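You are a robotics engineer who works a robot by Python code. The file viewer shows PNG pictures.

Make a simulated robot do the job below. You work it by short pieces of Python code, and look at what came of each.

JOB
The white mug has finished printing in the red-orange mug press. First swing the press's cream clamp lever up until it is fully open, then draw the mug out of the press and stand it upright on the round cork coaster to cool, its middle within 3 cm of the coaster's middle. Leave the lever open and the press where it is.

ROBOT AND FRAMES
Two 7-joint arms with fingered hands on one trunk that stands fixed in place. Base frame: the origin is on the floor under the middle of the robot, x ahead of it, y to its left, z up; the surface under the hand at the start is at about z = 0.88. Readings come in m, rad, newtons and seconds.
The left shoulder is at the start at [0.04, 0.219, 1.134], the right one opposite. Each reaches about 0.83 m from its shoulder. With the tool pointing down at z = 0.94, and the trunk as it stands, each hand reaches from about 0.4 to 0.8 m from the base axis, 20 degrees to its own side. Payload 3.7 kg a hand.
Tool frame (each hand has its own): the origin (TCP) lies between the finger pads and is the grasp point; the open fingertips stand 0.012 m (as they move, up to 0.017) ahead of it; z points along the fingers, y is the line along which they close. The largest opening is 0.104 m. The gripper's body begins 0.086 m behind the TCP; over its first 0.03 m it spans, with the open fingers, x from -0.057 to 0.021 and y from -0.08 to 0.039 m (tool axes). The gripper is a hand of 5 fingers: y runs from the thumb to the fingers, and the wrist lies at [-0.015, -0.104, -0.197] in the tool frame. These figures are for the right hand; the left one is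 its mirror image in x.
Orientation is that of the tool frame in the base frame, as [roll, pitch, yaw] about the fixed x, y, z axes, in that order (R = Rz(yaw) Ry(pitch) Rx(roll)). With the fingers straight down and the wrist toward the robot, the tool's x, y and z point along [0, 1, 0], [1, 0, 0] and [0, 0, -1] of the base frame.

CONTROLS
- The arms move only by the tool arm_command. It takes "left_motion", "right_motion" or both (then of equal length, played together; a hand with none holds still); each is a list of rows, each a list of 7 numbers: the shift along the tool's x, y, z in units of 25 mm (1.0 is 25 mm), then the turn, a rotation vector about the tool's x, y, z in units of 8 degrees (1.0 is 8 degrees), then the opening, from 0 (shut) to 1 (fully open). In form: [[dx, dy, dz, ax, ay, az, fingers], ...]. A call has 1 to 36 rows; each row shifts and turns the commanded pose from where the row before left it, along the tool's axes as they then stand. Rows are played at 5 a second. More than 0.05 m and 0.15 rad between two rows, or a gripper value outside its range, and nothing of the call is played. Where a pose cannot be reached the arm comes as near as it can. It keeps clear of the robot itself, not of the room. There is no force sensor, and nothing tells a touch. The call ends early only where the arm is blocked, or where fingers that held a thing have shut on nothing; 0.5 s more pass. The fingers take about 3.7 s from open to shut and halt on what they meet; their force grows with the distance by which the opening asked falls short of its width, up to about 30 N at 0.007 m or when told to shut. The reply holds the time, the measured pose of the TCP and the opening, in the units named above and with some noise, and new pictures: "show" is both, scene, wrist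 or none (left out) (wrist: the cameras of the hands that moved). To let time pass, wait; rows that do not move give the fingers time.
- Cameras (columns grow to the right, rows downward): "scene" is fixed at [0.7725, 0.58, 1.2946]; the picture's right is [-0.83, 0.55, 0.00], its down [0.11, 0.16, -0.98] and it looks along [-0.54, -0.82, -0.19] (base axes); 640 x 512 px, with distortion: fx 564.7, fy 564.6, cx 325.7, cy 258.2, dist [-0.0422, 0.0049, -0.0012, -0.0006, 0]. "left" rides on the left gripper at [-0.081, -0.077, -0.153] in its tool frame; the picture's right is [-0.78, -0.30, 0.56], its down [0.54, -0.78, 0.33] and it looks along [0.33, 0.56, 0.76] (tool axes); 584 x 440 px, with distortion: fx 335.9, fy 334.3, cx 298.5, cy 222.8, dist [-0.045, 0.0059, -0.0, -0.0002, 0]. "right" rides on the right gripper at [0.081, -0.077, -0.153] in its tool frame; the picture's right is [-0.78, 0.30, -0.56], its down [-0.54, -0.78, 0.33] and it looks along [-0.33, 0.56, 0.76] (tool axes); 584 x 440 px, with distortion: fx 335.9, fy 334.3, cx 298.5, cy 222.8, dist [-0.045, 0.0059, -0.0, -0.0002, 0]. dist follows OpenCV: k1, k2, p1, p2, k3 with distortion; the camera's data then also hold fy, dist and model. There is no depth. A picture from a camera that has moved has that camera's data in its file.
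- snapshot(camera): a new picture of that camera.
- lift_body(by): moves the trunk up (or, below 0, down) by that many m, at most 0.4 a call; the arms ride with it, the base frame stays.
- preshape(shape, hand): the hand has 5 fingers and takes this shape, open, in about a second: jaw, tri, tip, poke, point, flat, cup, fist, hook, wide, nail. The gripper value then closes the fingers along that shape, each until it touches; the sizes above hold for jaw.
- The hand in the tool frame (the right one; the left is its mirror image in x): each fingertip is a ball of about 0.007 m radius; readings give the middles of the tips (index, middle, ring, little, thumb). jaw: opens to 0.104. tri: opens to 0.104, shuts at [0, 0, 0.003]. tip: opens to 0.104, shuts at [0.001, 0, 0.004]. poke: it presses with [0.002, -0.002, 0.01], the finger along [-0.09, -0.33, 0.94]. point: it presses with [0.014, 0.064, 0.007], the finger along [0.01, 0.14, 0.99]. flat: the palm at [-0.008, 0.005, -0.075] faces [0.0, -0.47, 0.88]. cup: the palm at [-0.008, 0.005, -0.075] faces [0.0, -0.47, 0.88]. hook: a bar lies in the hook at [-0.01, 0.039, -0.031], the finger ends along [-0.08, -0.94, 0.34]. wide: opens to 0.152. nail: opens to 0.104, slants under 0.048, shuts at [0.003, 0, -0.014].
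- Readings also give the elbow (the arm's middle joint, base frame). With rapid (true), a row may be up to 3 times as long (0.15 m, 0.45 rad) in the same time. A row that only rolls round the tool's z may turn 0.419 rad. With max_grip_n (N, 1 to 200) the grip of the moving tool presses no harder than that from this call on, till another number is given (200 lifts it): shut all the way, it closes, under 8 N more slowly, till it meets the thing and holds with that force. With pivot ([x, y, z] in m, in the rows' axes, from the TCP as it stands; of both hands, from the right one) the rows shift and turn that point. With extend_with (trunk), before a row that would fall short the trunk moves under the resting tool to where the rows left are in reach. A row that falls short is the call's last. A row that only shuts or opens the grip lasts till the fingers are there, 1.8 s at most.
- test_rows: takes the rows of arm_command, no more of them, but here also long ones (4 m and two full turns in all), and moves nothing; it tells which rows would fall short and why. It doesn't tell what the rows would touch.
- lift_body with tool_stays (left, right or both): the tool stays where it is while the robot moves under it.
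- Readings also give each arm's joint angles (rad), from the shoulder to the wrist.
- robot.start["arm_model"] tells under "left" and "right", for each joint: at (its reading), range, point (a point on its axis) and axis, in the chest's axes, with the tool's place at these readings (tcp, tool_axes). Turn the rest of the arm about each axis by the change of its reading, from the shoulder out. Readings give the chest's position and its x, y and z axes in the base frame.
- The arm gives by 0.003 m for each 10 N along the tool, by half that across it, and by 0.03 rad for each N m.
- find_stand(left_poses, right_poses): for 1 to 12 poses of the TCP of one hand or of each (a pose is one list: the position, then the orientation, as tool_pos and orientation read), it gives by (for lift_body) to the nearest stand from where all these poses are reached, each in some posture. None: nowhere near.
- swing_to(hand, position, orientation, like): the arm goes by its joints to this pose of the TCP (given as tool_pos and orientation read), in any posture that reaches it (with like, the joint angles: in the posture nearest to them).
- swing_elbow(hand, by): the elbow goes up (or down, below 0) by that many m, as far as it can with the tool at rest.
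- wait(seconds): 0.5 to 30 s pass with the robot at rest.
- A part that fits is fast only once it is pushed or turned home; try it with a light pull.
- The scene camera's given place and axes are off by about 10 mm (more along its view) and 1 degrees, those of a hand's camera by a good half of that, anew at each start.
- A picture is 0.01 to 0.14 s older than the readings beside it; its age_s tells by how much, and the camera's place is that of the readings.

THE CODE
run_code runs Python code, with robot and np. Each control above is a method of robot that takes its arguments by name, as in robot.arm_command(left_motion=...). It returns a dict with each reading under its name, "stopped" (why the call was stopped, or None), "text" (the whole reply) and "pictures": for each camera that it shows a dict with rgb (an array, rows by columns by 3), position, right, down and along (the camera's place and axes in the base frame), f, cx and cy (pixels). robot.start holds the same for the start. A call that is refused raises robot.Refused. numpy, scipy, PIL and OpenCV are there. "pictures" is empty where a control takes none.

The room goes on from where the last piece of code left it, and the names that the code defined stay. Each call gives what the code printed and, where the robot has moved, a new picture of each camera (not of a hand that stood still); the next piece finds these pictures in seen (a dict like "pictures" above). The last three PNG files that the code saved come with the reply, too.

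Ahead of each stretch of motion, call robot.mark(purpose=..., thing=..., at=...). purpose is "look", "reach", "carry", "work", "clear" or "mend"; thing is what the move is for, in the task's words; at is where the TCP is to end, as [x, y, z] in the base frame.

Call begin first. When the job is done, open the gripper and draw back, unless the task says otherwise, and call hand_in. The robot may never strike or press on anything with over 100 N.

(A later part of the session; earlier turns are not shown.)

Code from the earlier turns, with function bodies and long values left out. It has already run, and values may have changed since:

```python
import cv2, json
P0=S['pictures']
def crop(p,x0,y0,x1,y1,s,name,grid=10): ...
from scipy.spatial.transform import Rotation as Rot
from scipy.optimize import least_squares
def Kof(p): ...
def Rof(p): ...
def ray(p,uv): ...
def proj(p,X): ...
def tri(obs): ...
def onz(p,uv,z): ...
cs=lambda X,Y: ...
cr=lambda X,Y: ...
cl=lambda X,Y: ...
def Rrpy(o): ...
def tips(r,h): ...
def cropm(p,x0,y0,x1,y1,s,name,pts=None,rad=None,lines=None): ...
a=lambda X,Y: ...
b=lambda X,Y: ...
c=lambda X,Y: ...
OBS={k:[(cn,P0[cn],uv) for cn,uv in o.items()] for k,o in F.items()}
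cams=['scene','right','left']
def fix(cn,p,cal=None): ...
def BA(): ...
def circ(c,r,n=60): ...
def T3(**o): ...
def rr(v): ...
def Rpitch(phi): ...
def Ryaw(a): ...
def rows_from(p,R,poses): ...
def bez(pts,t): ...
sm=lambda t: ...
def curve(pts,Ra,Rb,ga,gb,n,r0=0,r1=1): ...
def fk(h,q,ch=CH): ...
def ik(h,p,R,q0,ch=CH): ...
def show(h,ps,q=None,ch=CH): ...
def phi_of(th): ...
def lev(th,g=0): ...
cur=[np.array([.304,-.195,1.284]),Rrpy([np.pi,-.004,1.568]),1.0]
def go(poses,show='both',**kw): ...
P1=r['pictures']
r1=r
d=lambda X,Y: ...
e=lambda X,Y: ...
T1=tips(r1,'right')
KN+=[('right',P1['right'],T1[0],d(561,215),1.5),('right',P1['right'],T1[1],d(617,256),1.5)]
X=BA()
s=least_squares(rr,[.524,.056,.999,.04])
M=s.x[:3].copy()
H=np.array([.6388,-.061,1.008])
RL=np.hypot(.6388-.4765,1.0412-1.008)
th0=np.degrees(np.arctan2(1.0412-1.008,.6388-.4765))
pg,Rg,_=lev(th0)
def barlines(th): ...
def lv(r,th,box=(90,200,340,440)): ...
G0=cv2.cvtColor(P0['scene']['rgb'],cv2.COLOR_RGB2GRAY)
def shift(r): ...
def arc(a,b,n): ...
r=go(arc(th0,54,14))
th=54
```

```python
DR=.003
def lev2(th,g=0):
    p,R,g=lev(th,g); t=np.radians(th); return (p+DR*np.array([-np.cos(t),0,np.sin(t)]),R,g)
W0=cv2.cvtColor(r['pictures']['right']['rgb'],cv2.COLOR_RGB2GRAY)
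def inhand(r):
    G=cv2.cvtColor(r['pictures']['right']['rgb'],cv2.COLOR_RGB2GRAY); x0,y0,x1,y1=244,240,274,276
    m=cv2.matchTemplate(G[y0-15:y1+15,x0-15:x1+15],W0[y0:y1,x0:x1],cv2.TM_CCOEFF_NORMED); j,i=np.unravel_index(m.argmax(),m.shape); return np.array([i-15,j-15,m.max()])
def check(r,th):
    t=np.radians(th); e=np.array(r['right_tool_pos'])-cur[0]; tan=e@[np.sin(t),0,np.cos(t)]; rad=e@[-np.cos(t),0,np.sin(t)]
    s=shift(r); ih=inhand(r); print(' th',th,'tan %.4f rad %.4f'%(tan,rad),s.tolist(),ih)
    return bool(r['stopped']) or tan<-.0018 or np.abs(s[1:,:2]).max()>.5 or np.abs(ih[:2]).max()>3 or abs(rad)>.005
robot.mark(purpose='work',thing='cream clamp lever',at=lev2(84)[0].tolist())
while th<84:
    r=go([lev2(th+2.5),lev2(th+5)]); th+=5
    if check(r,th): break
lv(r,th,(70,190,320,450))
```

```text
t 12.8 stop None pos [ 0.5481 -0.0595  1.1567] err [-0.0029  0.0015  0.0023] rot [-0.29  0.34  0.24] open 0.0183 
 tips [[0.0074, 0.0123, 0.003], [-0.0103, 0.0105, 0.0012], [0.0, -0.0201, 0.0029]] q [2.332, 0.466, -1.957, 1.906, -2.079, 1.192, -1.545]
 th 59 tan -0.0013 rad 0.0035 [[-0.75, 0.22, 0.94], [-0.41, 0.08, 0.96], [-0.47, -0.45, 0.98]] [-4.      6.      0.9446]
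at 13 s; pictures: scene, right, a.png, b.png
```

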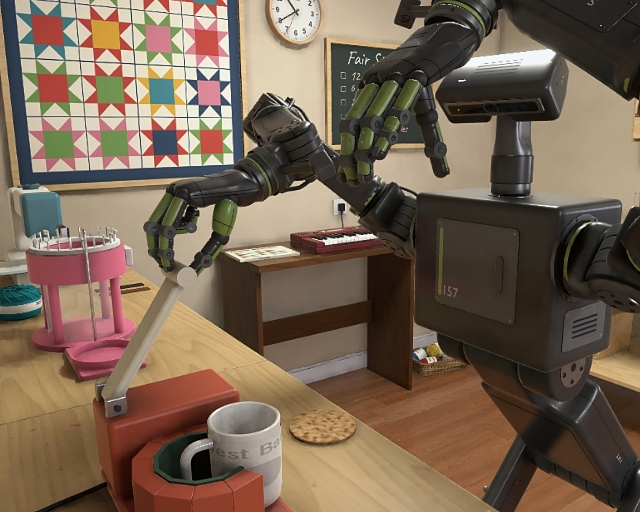

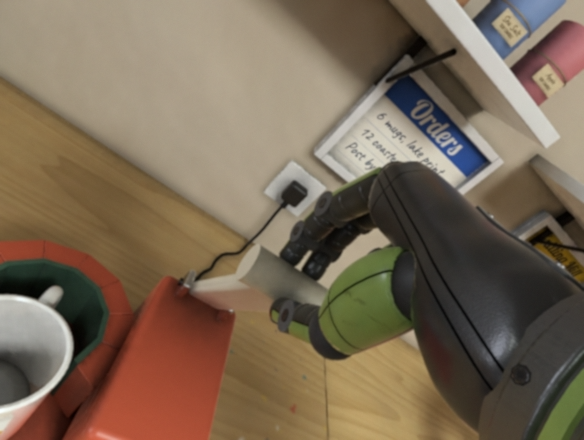

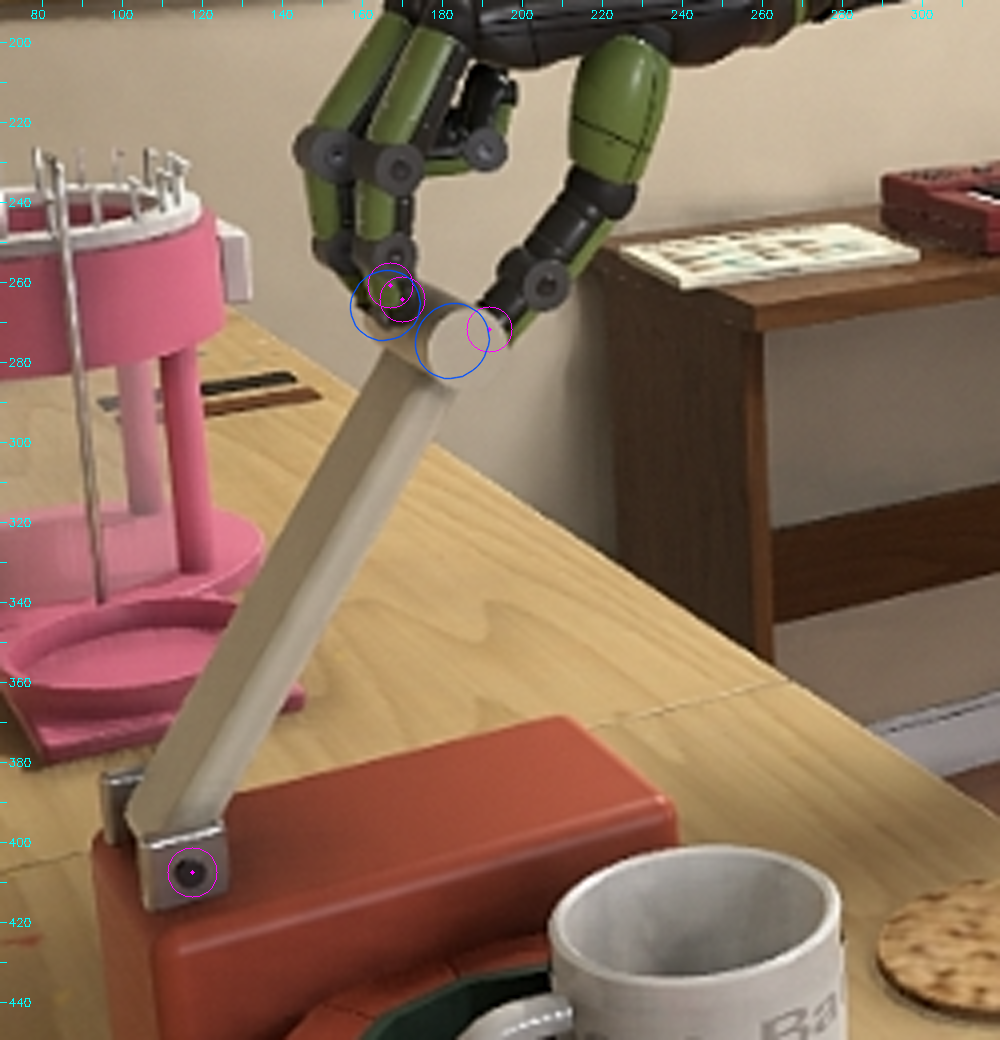

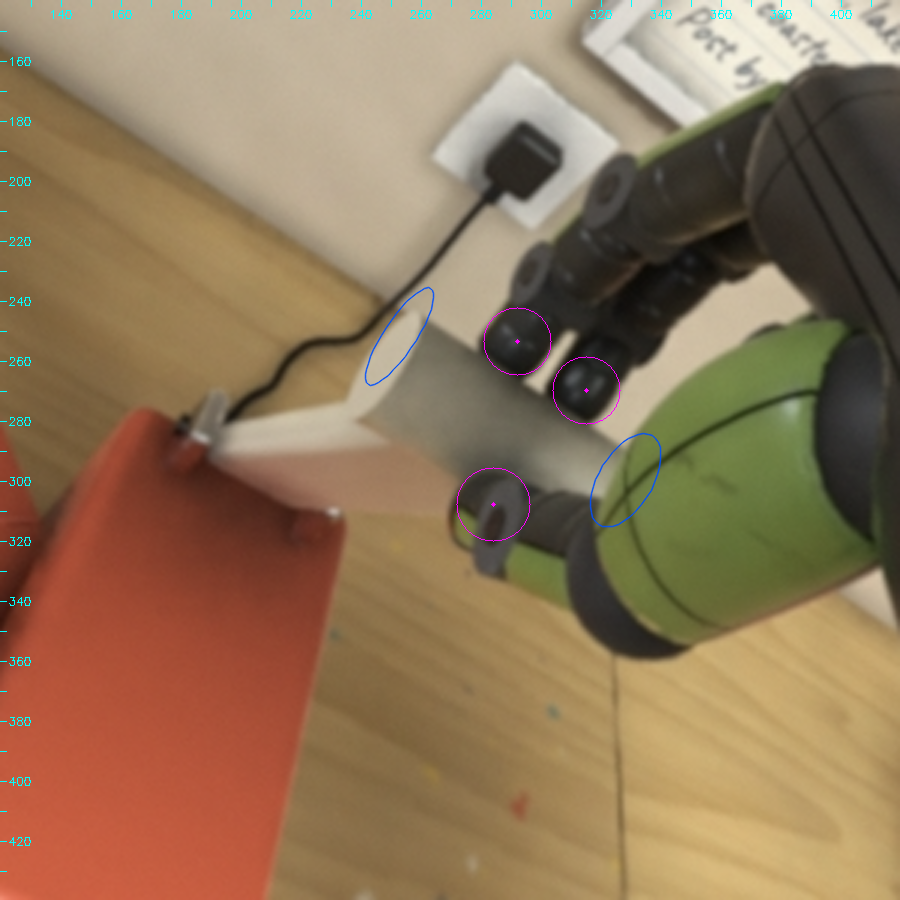

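```python
rstop=r
robot.mark(purpose='clear',thing='cream clamp lever',at=cur[0].tolist())
r=go([(cur[0],cur[1],.52)])
check(r,th); lv(r,57,(70,190,320,450))
```

```text
t 15.0 stop None pos [ 0.5502 -0.06    1.1539] err [-0.0008  0.001  -0.0005] rot [-0.23  0.11  0.24] open 0.0531 
 tips [[0.009, 0.0343, 0.0038], [-0.0093, 0.0327, 0.0041], [-0.0003, -0.0352, 0.0032]] q [2.34, 0.461, -1.976, 1.906, -2.086, 1.178, -1.531]
 th 59 tan -0.0009 rad 0.0000 [[-0.02, 0.06, 0.99], [0.01, -0.01, 0.99], [0.0, -0.03, 1.0]] [-4.     10.      0.9016]
at 15 s; pictures: scene, right, a.png, b.png
```

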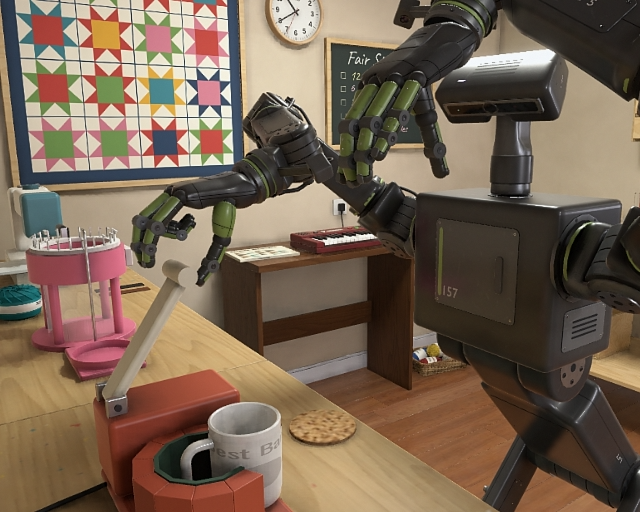

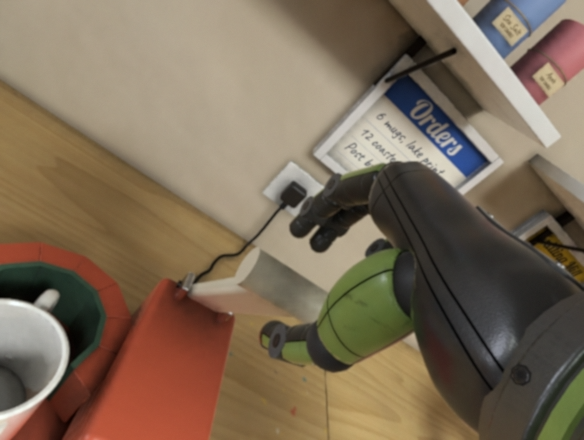

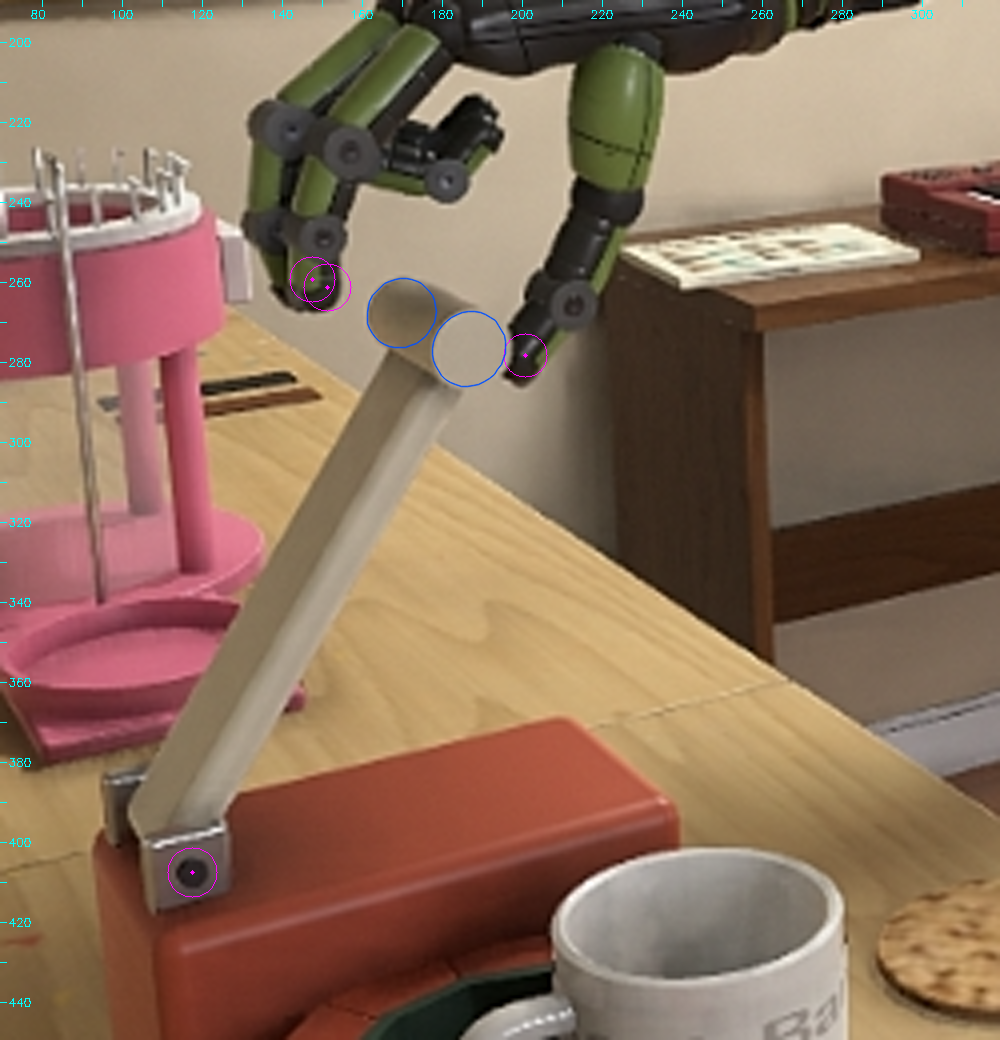

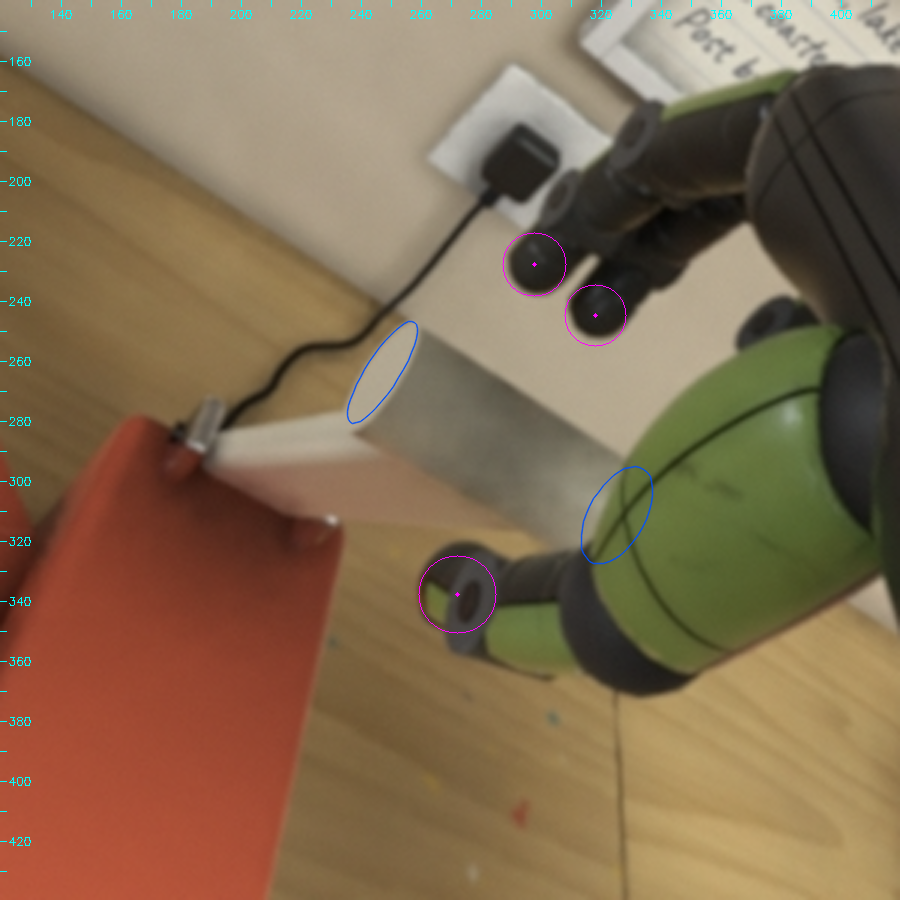

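```python
rrel=r
t=np.radians(56.7); ud=np.array([-np.cos(t),0,np.sin(t)]); Hc=np.array([.6388,0,1.008])
LEV=[(Hc+RL*ud+[0,y,0],.011) for y in np.linspace(-.034,-.086,8)]+[(Hc+s*ud+[0,-.042,0],.006) for s in np.linspace(0,RL,15)]
LEFT=[(q,.012) for q in tips(r,'left')]+[(np.array([.319,.078,1.422]),.04),(np.array([.38,.17,1.36]),.05)]
def body(p,R,q):
    W=np.array([-.015,-.104,-.197]); ax=np.array([0,.6,.8])
    B=[(W,.047)]+[(W+s*ax,.033) for s in (.03,.05,.07)]+[(W+s*ax+[x,0,0],.018) for s in (.09,.11,.13,.15) for x in (-.025,0,.02)]
    B+=[(np.array(v),.011) for v in [(-.045,.02,-.04),(-.028,.025,-.033),(-.009,.059,.003),(.009,.059,.003),(0,-.059,.003),(-.01,.063,-.035),(0,-.055,-.03)]]+[(np.array([.087,-.087,-.167]),.032)]
    B=[(p+R@c,s) for c,s in B]; P=fk('right',q)[2]
    return B+[(P[5]+(P[3]-P[5])*s,.047) for s in (.15,.3,.5)]
def clear(ps,q):
    for p,R,g in ps:
        q,e=ik('right',p,R,q); B=body(p,R,q)
        f=lambda O:min((round(np.linalg.norm(c-o)-s-u,3),i) for i,(c,s) in enumerate(B) for o,u in O)
        print(np.round(p,3),f(LEV),f(LEFT),np.round(q,2),round(e,3))
YAW=43
Rm=Ryaw(YAW)@Rot.from_euler('y',-6,degrees=True).as_matrix()
pm=np.array([M[0],M[1]-.001,M[2]-.0165])-.0035*Rm[:,2]
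pm_pre=pm-.038*Rm[:,2]
print(Rm,pm,pm_pre)
pa=cur[0];Ra=cur[1]
path=curve([pa,pa-.07*Ra[:,2],np.array([.50,.075,1.21]),pm_pre+[-.025,.025,.09],pm_pre],Ra,Rm,.52,1,16,.12,.85)
path=[(p,R,min(1,.52+.048*(i+1))) for i,(p,R,g) in enumerate(path)]
clear(path+[(pm,Rm,1)],np.array(r['right_joint angles']))
C=np.array([.344,-.060,.8845])
Rz=lambda a:Rot.from_euler('z',a,degrees=True).as_matrix()
for dy in (0,10,15):
    pc=pm+[C[0]-M[0],C[1]-M[1],-.018]
    rows=rows_from(pa,Ra,path+[(pm,Rm,1),(pm+[-.1,0,.012],Rm,1),(pc+[0,0,.025],Rz(dy)@Rm,1),(pc,Rz(dy)@Rm,1),(pc+[0,0,.12],Rz(dy)@Rm,1)])
    print(dy,robot.test_rows(right_motion=rows)['text'])
print(np.abs(np.array(rows[:16])).max(0))
cropm(fix('scene',r['pictures']['scene']),80,312,380,512,4,'a.png',None,lines=[circ(M,.04),circ(C,.049)])
cropm(fix('right',r['pictures']['right']),0,220,250,440,4,'b.png',None,lines=[circ(M,.04)])
```

```text
[[-0.6783  0.7314  0.0713]
 [ 0.7273  0.682  -0.0764]
 [-0.1045  0.     -0.9945]] [0.523  0.0543 0.9856] [0.5203 0.0572 1.0234]
[ 0.55  -0.061  1.157] (np.float64(0.03), 17) (np.float64(0.09), 23) [ 2.3   0.47 -1.92  1.9  -2.1   1.22 -1.56] 0.0
[ 0.546 -0.06   1.164] (np.float64(0.033), 20) (np.float64(0.085), 23) [ 2.28  0.48 -1.87  1.9  -2.1   1.25 -1.58] 0.0
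[ 0.54  -0.055  1.174] (np.float64(0.037), 20) (np.float64(0.077), 23) [ 2.27  0.48 -1.83  1.89 -2.07  1.27 -1.63] 0.0
[ 0.533 -0.045  1.183] (np.float64(0.045), 20) (np.float64(0.067), 23) [ 2.27  0.47 -1.78  1.86 -2.02  1.28 -1.71] 0.0
[ 0.526 -0.029  1.189] (np.float64(0.05), 18) (np.float64(0.055), 23) [ 2.26  0.45 -1.74  1.83 -1.95  1.27 -1.8 ] 0.0
[ 0.519 -0.009  1.19 ] (np.float64(0.051), 18) (np.float64(0.043), 23) [ 2.25  0.41 -1.7   1.78 -1.89  1.26 -1.9 ] 0.0
[0.513 0.013 1.185] (np.float64(0.058), 18) (np.float64(0.033), 23) [ 2.22  0.37 -1.66  1.72 -1.82  1.24 -2.01] 0.0
[0.508 0.033 1.172] (np.float64(0.06), 16) (np.float64(0.026), 23) [ 2.18  0.33 -1.64  1.67 -1.77  1.22 -2.11] 0.0
[0.505 0.05  1.154] (np.float64(0.056), 16) (np.float64(0.027), 23) [ 2.14  0.29 -1.63  1.63 -1.72  1.19 -2.22] 0.0
[0.505 0.061 1.13 ] (np.float64(0.055), 16) (np.float64(0.028), 23) [ 2.09  0.26 -1.63  1.6  -1.69  1.16 -2.32] 0.0
[0.506 0.066 1.105] (np.float64(0.054), 13) (np.float64(0.031), 23) [ 2.03  0.25 -1.64  1.57 -1.66  1.13 -2.41] 0.0
[0.509 0.067 1.079] (np.float64(0.045), 13) (np.float64(0.043), 23) [ 1.98  0.25 -1.65  1.56 -1.65  1.11 -2.48] 0.0
[0.513 0.065 1.057] (np.float64(0.039), 10) (np.float64(0.059), 23) [ 1.94  0.25 -1.67  1.55 -1.66  1.08 -2.52] 0.0
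[0.516 0.061 1.039] (np.float64(0.034), 7) (np.float64(0.073), 23) [ 1.91  0.26 -1.69  1.56 -1.69  1.05 -2.52] 0.0
[0.519 0.058 1.027] (np.float64(0.03), 7) (np.float64(0.083), 23) [ 1.9   0.27 -1.71  1.57 -1.7   1.03 -2.52] 0.0
[0.52  0.057 1.023] (np.float64(0.029), 7) (np.float64(0.087), 23) [ 1.89  0.27 -1.71  1.57 -1.71  1.02 -2.52] 0.0
[0.523 0.054 0.986] (np.float64(0.035), 4) (np.float64(0.117), 23) [ 1.84  0.27 -1.76  1.59 -1.79  0.97 -2.48] 0.0
0 every row is in reach
right fingertips at the last pose, as now bent (base frame): [[0.362, -0.031, 1.083], [0.374, -0.045, 1.085], [0.351, -0.079, 1.147], [0.357, -0.088, 1.154], [0.318, -0.085, 1.085]]
10 every row is in reach
right fingertips at the last pose, as now bent (base frame): [[0.357, -0.028, 1.083], [0.37, -0.04, 1.085], [0.354, -0.078, 1.147], [0.362, -0.085, 1.154], [0.322, -0.089, 1.085]]
15 every row is in reach
right fingertips at the last pose, as now bent (base frame): [[0.354, -0.027, 1.083], [0.369, -0.038, 1.085], [0.356, -0.077, 1.147], [0.364, -0.083, 1.154], [0.325, -0.091, 1.085]]
[0.9174 0.134  1.017  0.3749 0.0721 0.694  1.    ]
at 15 s; pictures: scene, a.png, b.png
```

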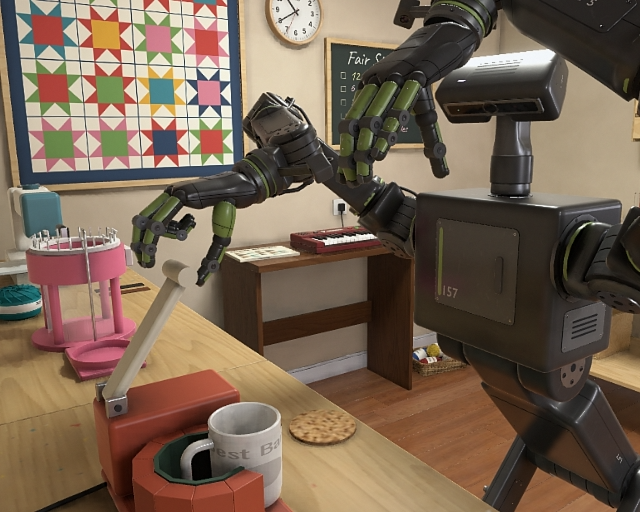

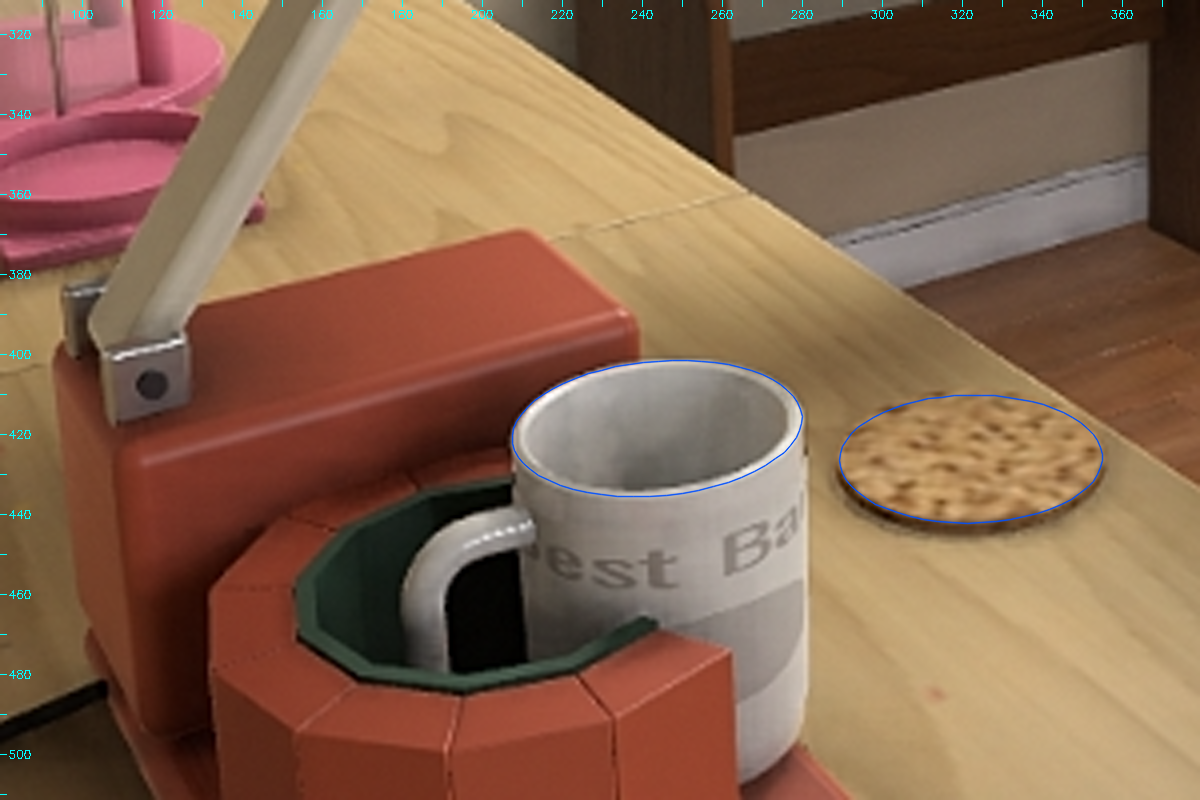

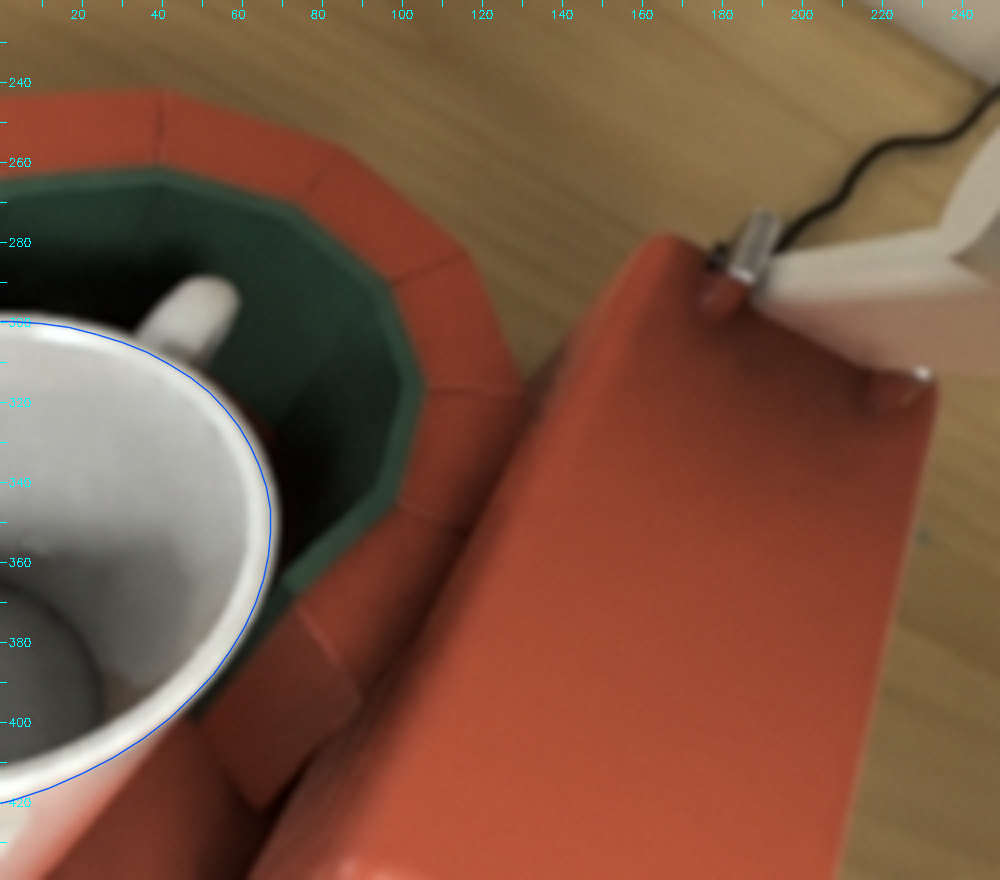

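```python
pm=np.array([M[0],M[1]-.001,M[2]-.0158])-.0035*Rm[:,2]
pm_pre=pm-.036*Rm[:,2]
path=curve([pa,pa-.07*Ra[:,2],np.array([.505,.06,1.20]),pm_pre+[-.02,.018,.085],pm_pre],Ra,Rm,.52,1,16,.12,.85)
path=[(p,R,min(1,.52+.048*(i+1))) for i,(p,R,g) in enumerate(path)]
robot.mark(purpose='reach',thing='white mug',at=pm.tolist())
r=go(path)
def mv(r,Mc,box=(150,280,380,512)):
    L=[circ(Mc,.04)]
    cropm(fix('scene',r['pictures']['scene']),*box,4,'a.png',tips(r,'right')[[0,1,4]],.007,L)
    cropm(fix('right',r['pictures']['right']),120,140,420,440,3,'b.png',tips(r,'right')[[0,1,4]],.007,L)
mv(r,M)
```

```text
t 18.6 stop None pos [0.5197 0.0577 1.0226] err [-0.0008  0.0006  0.0005] rot [0.05 0.09 0.04] open 0.1005 
 tips [[0.0093, 0.0571, 0.0027], [-0.008, 0.0574, 0.003], [0.0003, -0.0599, 0.0016]] q [2.009, 0.25, -1.859, 1.587, -1.613, 0.909, -2.491]
at 19 s; pictures: scene, right, a.png, b.png
```

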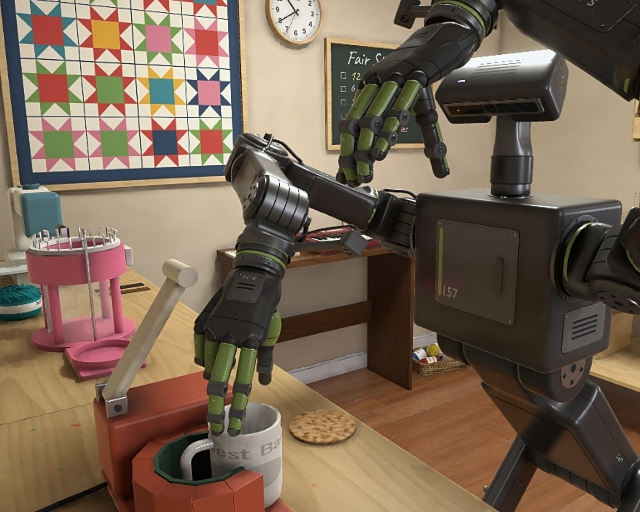

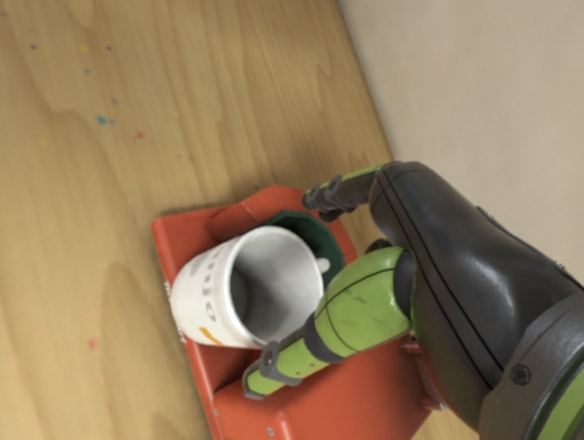

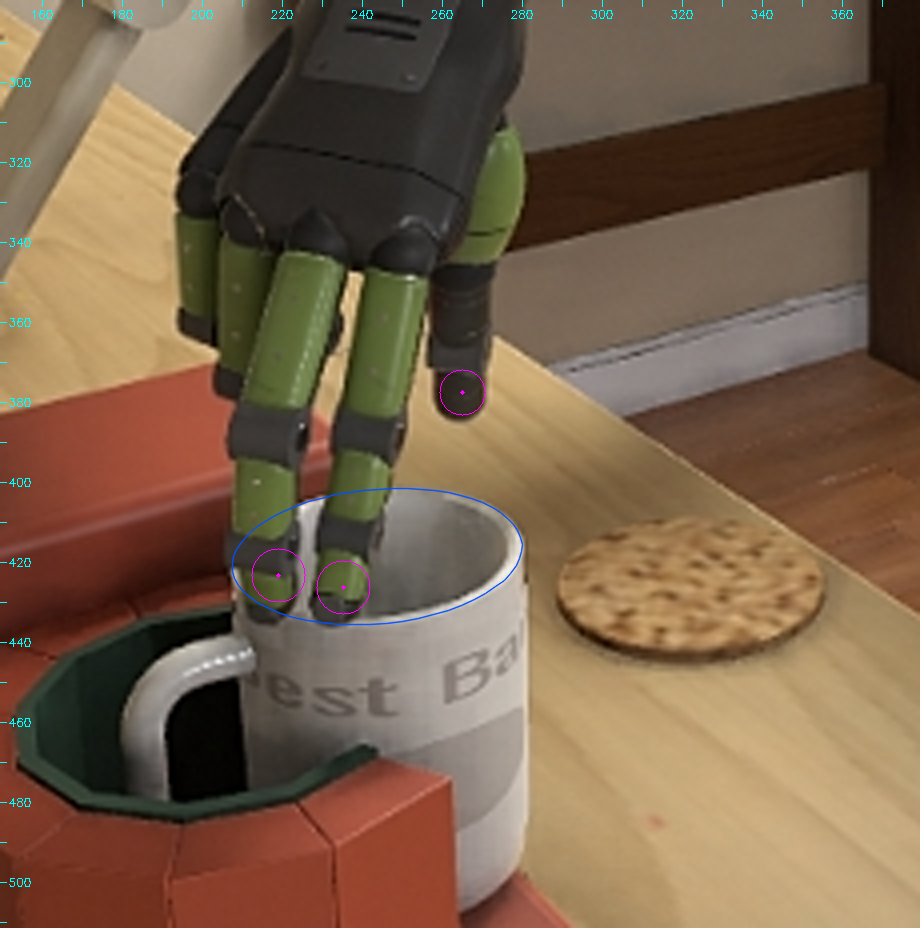

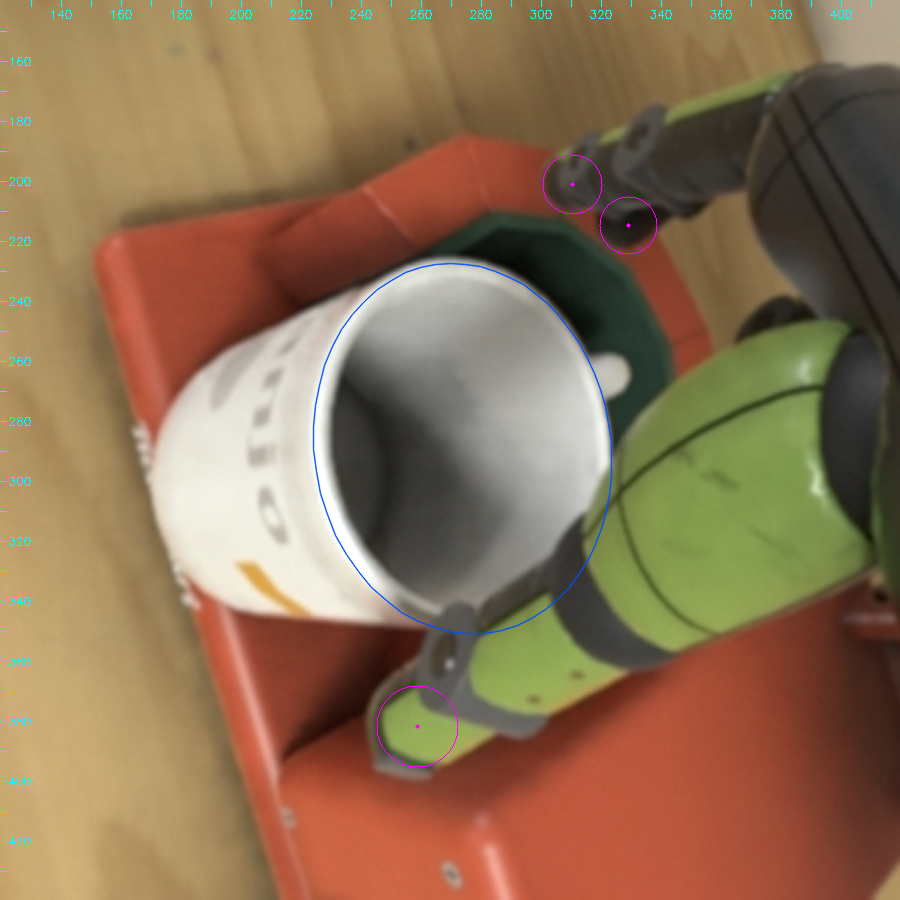

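```python
pm=pm+[.0004,.0006,0]
robot.mark(purpose='reach',thing='white mug',at=pm.tolist())
r=go(curve([cur[0],pm],Rm,Rm,1,1,5)+[(pm,Rm,0)],max_grip_n=16)
rgrip=r
mv(r,M); print(shift(r).tolist())
```

```text
t 22.2 stop None pos [0.5233 0.0548 0.9882] err [-0.0001 -0.0001  0.0019] rot [-0.03  0.01  0.04] open 0.0874 
 tips [[0.0081, 0.0466, 0.0057], [-0.009, 0.0403, 0.0034], [0.0011, -0.0463, 0.0051]] q [1.967, 0.244, -1.916, 1.602, -1.684, 0.845, -2.44]
[[-0.05, 0.03, 0.99], [-0.03, 0.05, 0.85], [0.06, 0.12, 0.98]]
at 22 s; pictures: scene, right, a.png, b.png
```

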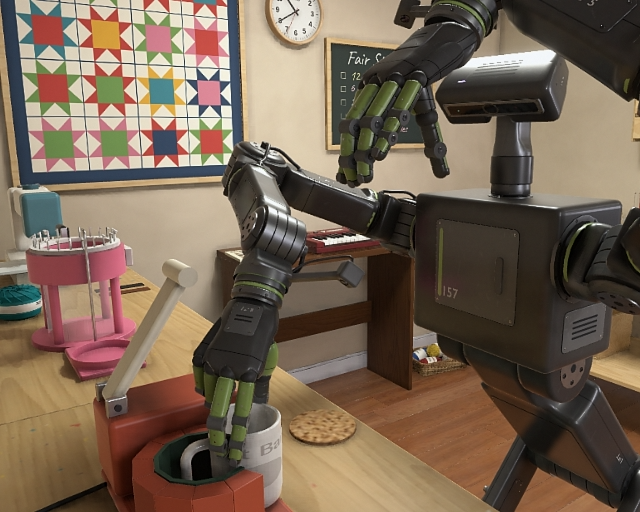

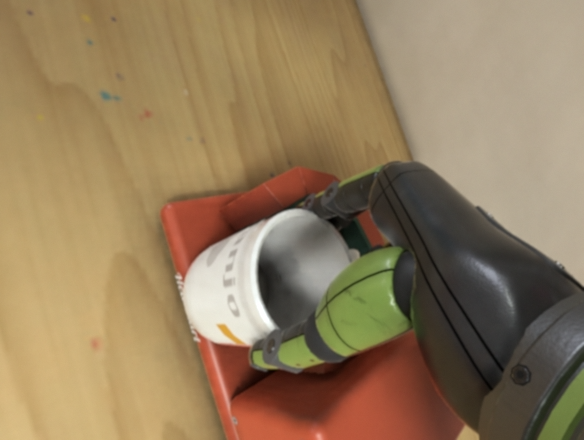

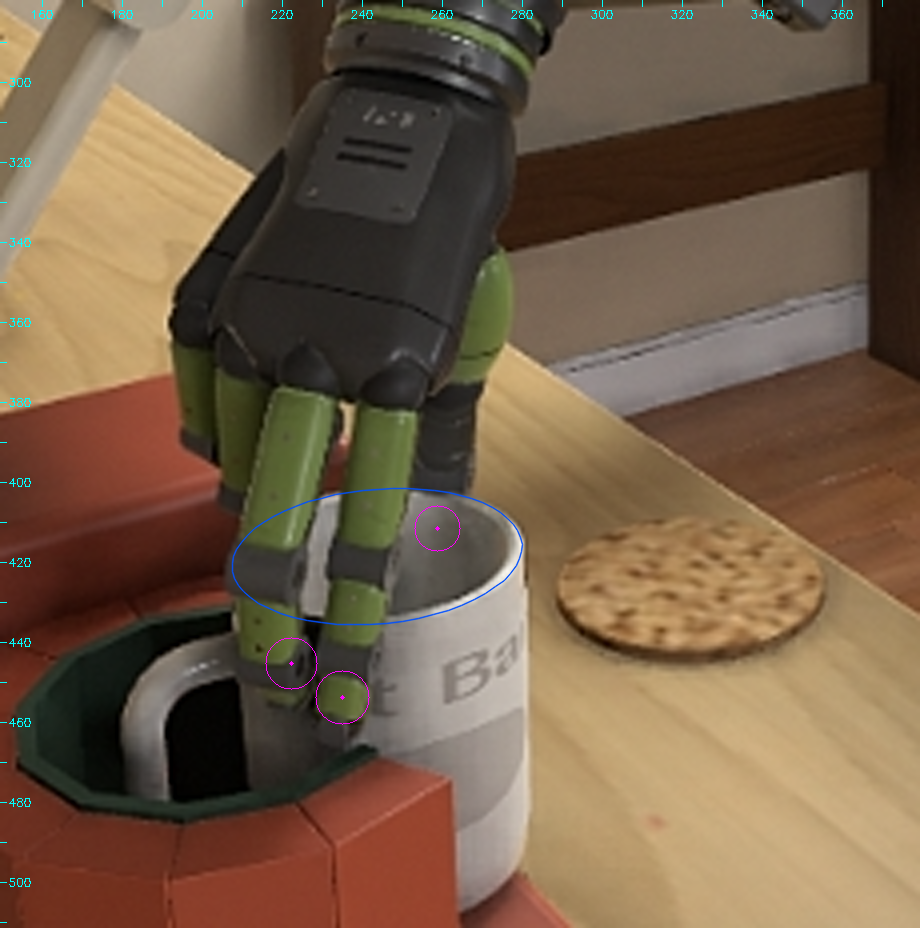

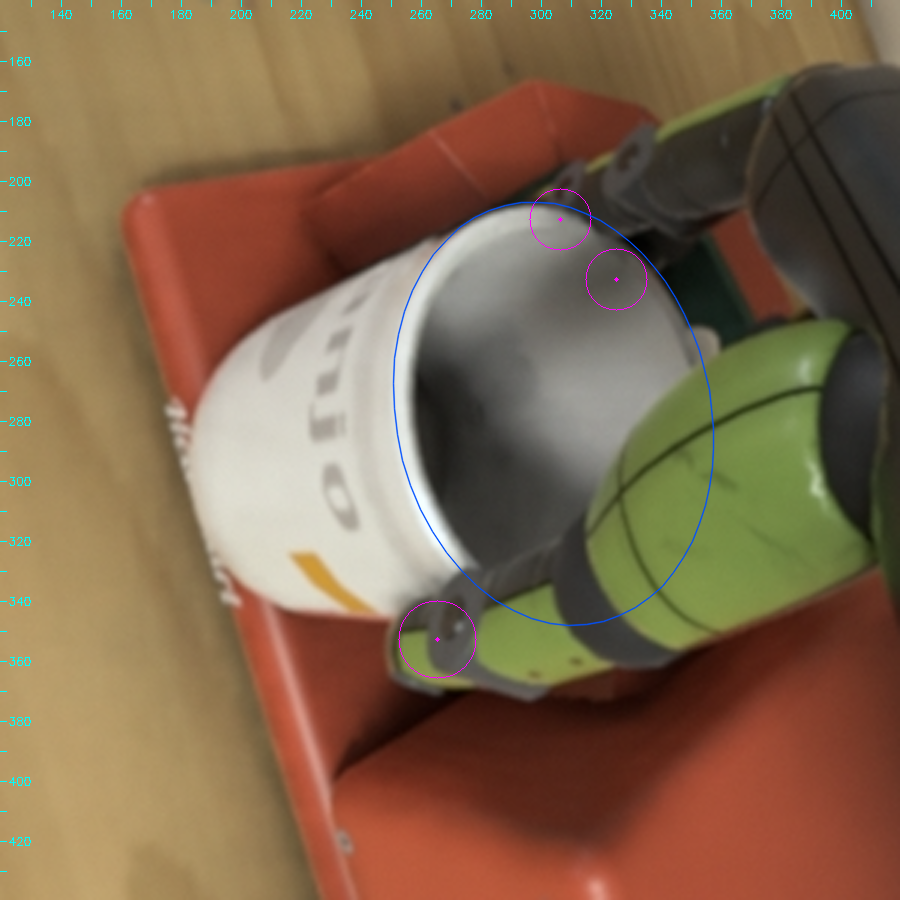

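```python
robot.mark(purpose='carry',thing='white mug',at=[float(C[0]),float(C[1]),.969])
r=go(curve([cur[0],pm+[0,0,.008],pm+[-.004,0,.013]],Rm,Rm,0,0,4))
rlift=r
mv(r,M+np.array(r['right_tool_pos'])-rgrip['right_tool_pos']); print(shift(r).tolist())
```

```text
t 23.5 stop None pos [0.5178 0.0549 0.9999] err [-0.0016 -0.      0.0006] rot [0.05 0.09 0.04] open 0.0874 
 tips [[0.0081, 0.0466, 0.0057], [-0.0091, 0.0425, 0.0046], [0.0011, -0.0463, 0.0051]] q [1.99, 0.255, -1.899, 1.618, -1.663, 0.866, -2.445]
[[-0.04, 0.04, 0.99], [2.42, 0.84, 0.63], [-0.39, -8.45, 0.78]]
at 23 s; pictures: scene, right, a.png, b.png
```

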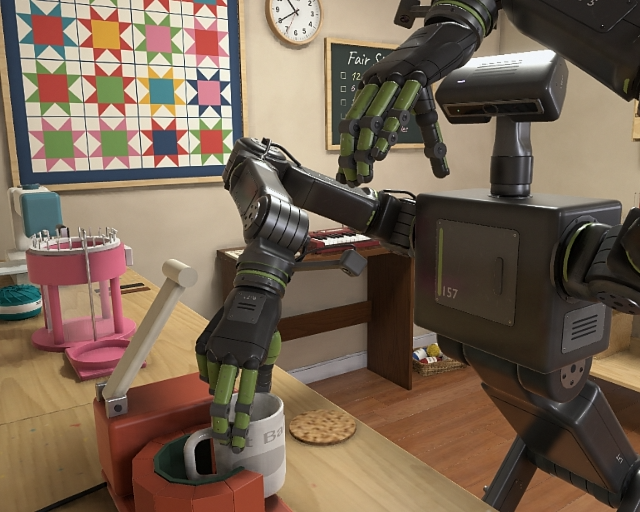

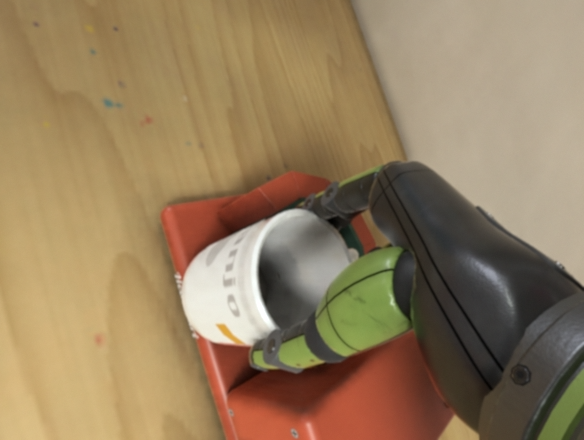

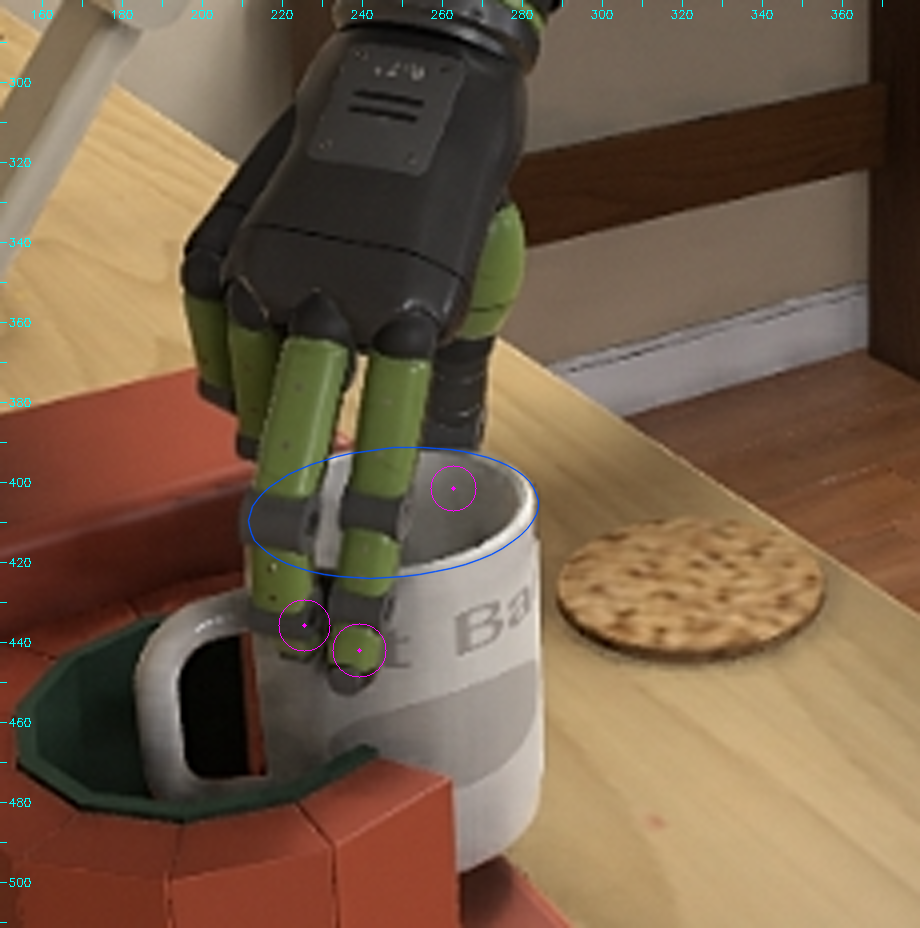

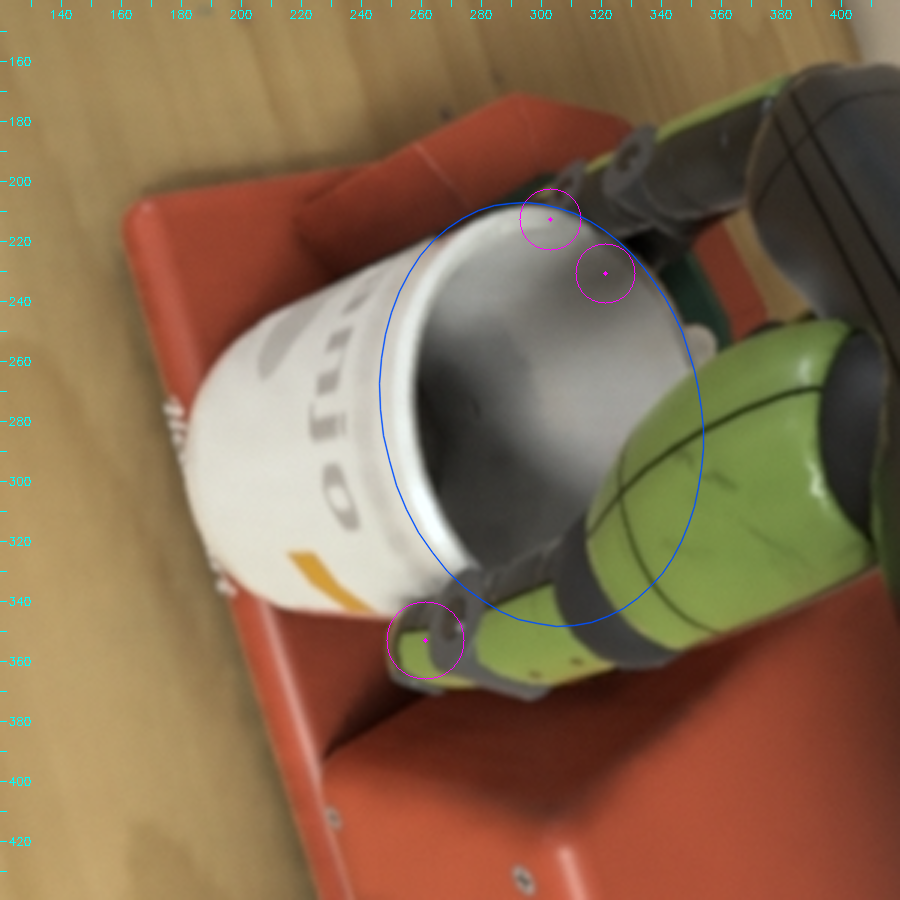

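```python
Rc=Rz(10)@Rm
ph=np.array([C[0]+.0005,C[1],pm[2]-.004])
path=curve([cur[0],np.array([.41,.055,pm[2]+.018]),np.array([.36,.035,pm[2]+.018]),ph+[0,0,.016],ph],Rm,Rc,0,0,18,.35,.9)
tr=robot.test_rows(right_motion=rows_from(cur[0],cur[1],path+[(ph-[0,0,.018],Rc,0)]));print(tr['text'])
print(np.array([p for p,_,_ in path]))
if 'fall short' not in tr['text']:
    robot.mark(purpose='carry',thing='white mug',at=[float(ph[0]),float(ph[1]),.969])
    r=go(path); rh=r
    Mc=M+np.array(r['right_tool_pos'])-rgrip['right_tool_pos']; print(Mc)
    L=[circ(Mc,.04),circ(Mc-[0,0,.095],.037),circ(C,.049)]
    cropm(fix('scene',r['pictures']['scene']),260,320,390,460,7,'a.png',None,None,L)
    cropm(fix('right',r['pictures']['right']),120,140,420,440,3,'b.png',None,None,L)
    crop(r['pictures']['scene'],260,320,390,460,7,'c.png')
```

```text
every row is in reach
right fingertips at the last pose, as now bent (base frame): [[0.367, -0.018, 0.958], [0.377, -0.032, 0.962], [0.356, -0.075, 1.032], [0.364, -0.082, 1.039], [0.316, -0.096, 0.96]]
[[ 0.5155  0.0549  0.9995]
 [ 0.5048  0.0548  1.    ]
 [ 0.4889  0.0542  1.0006]
 [ 0.4697  0.0527  1.0014]
 [ 0.4489  0.0495  1.002 ]
 [ 0.4282  0.0441  1.0024]
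 [ 0.4089  0.036   1.0025]
 [ 0.3919  0.025   1.0021]
 [ 0.3776  0.0116  1.0011]
 [ 0.3664 -0.0034  0.9997]
 [ 0.358  -0.0186  0.9976]
 [ 0.3521 -0.0325  0.9952]
 [ 0.3483 -0.044   0.9924]
 [ 0.3461 -0.0522  0.9895]
 [ 0.345  -0.0571  0.9868]
 [ 0.3446 -0.0594  0.9845]
 [ 0.3445 -0.06    0.9829]
 [ 0.3445 -0.06    0.9823]]
t 27.5 stop None pos [ 0.3448 -0.0605  0.9832] err [ 0.0003 -0.0005  0.0009] rot [-0.09  0.12 -0.01] open 0.0873 
 tips [[0.009, 0.0473, 0.0054], [-0.0097, 0.041, 0.0044], [-0.0007, -0.0473, 0.0048]] q [2.155, 0.749, -1.976, 2.424, -1.859, 0.859, -2.264]
[ 0.3448 -0.0602  0.9937]
at 28 s; pictures: scene, right, a.png, b.png, c.png
```

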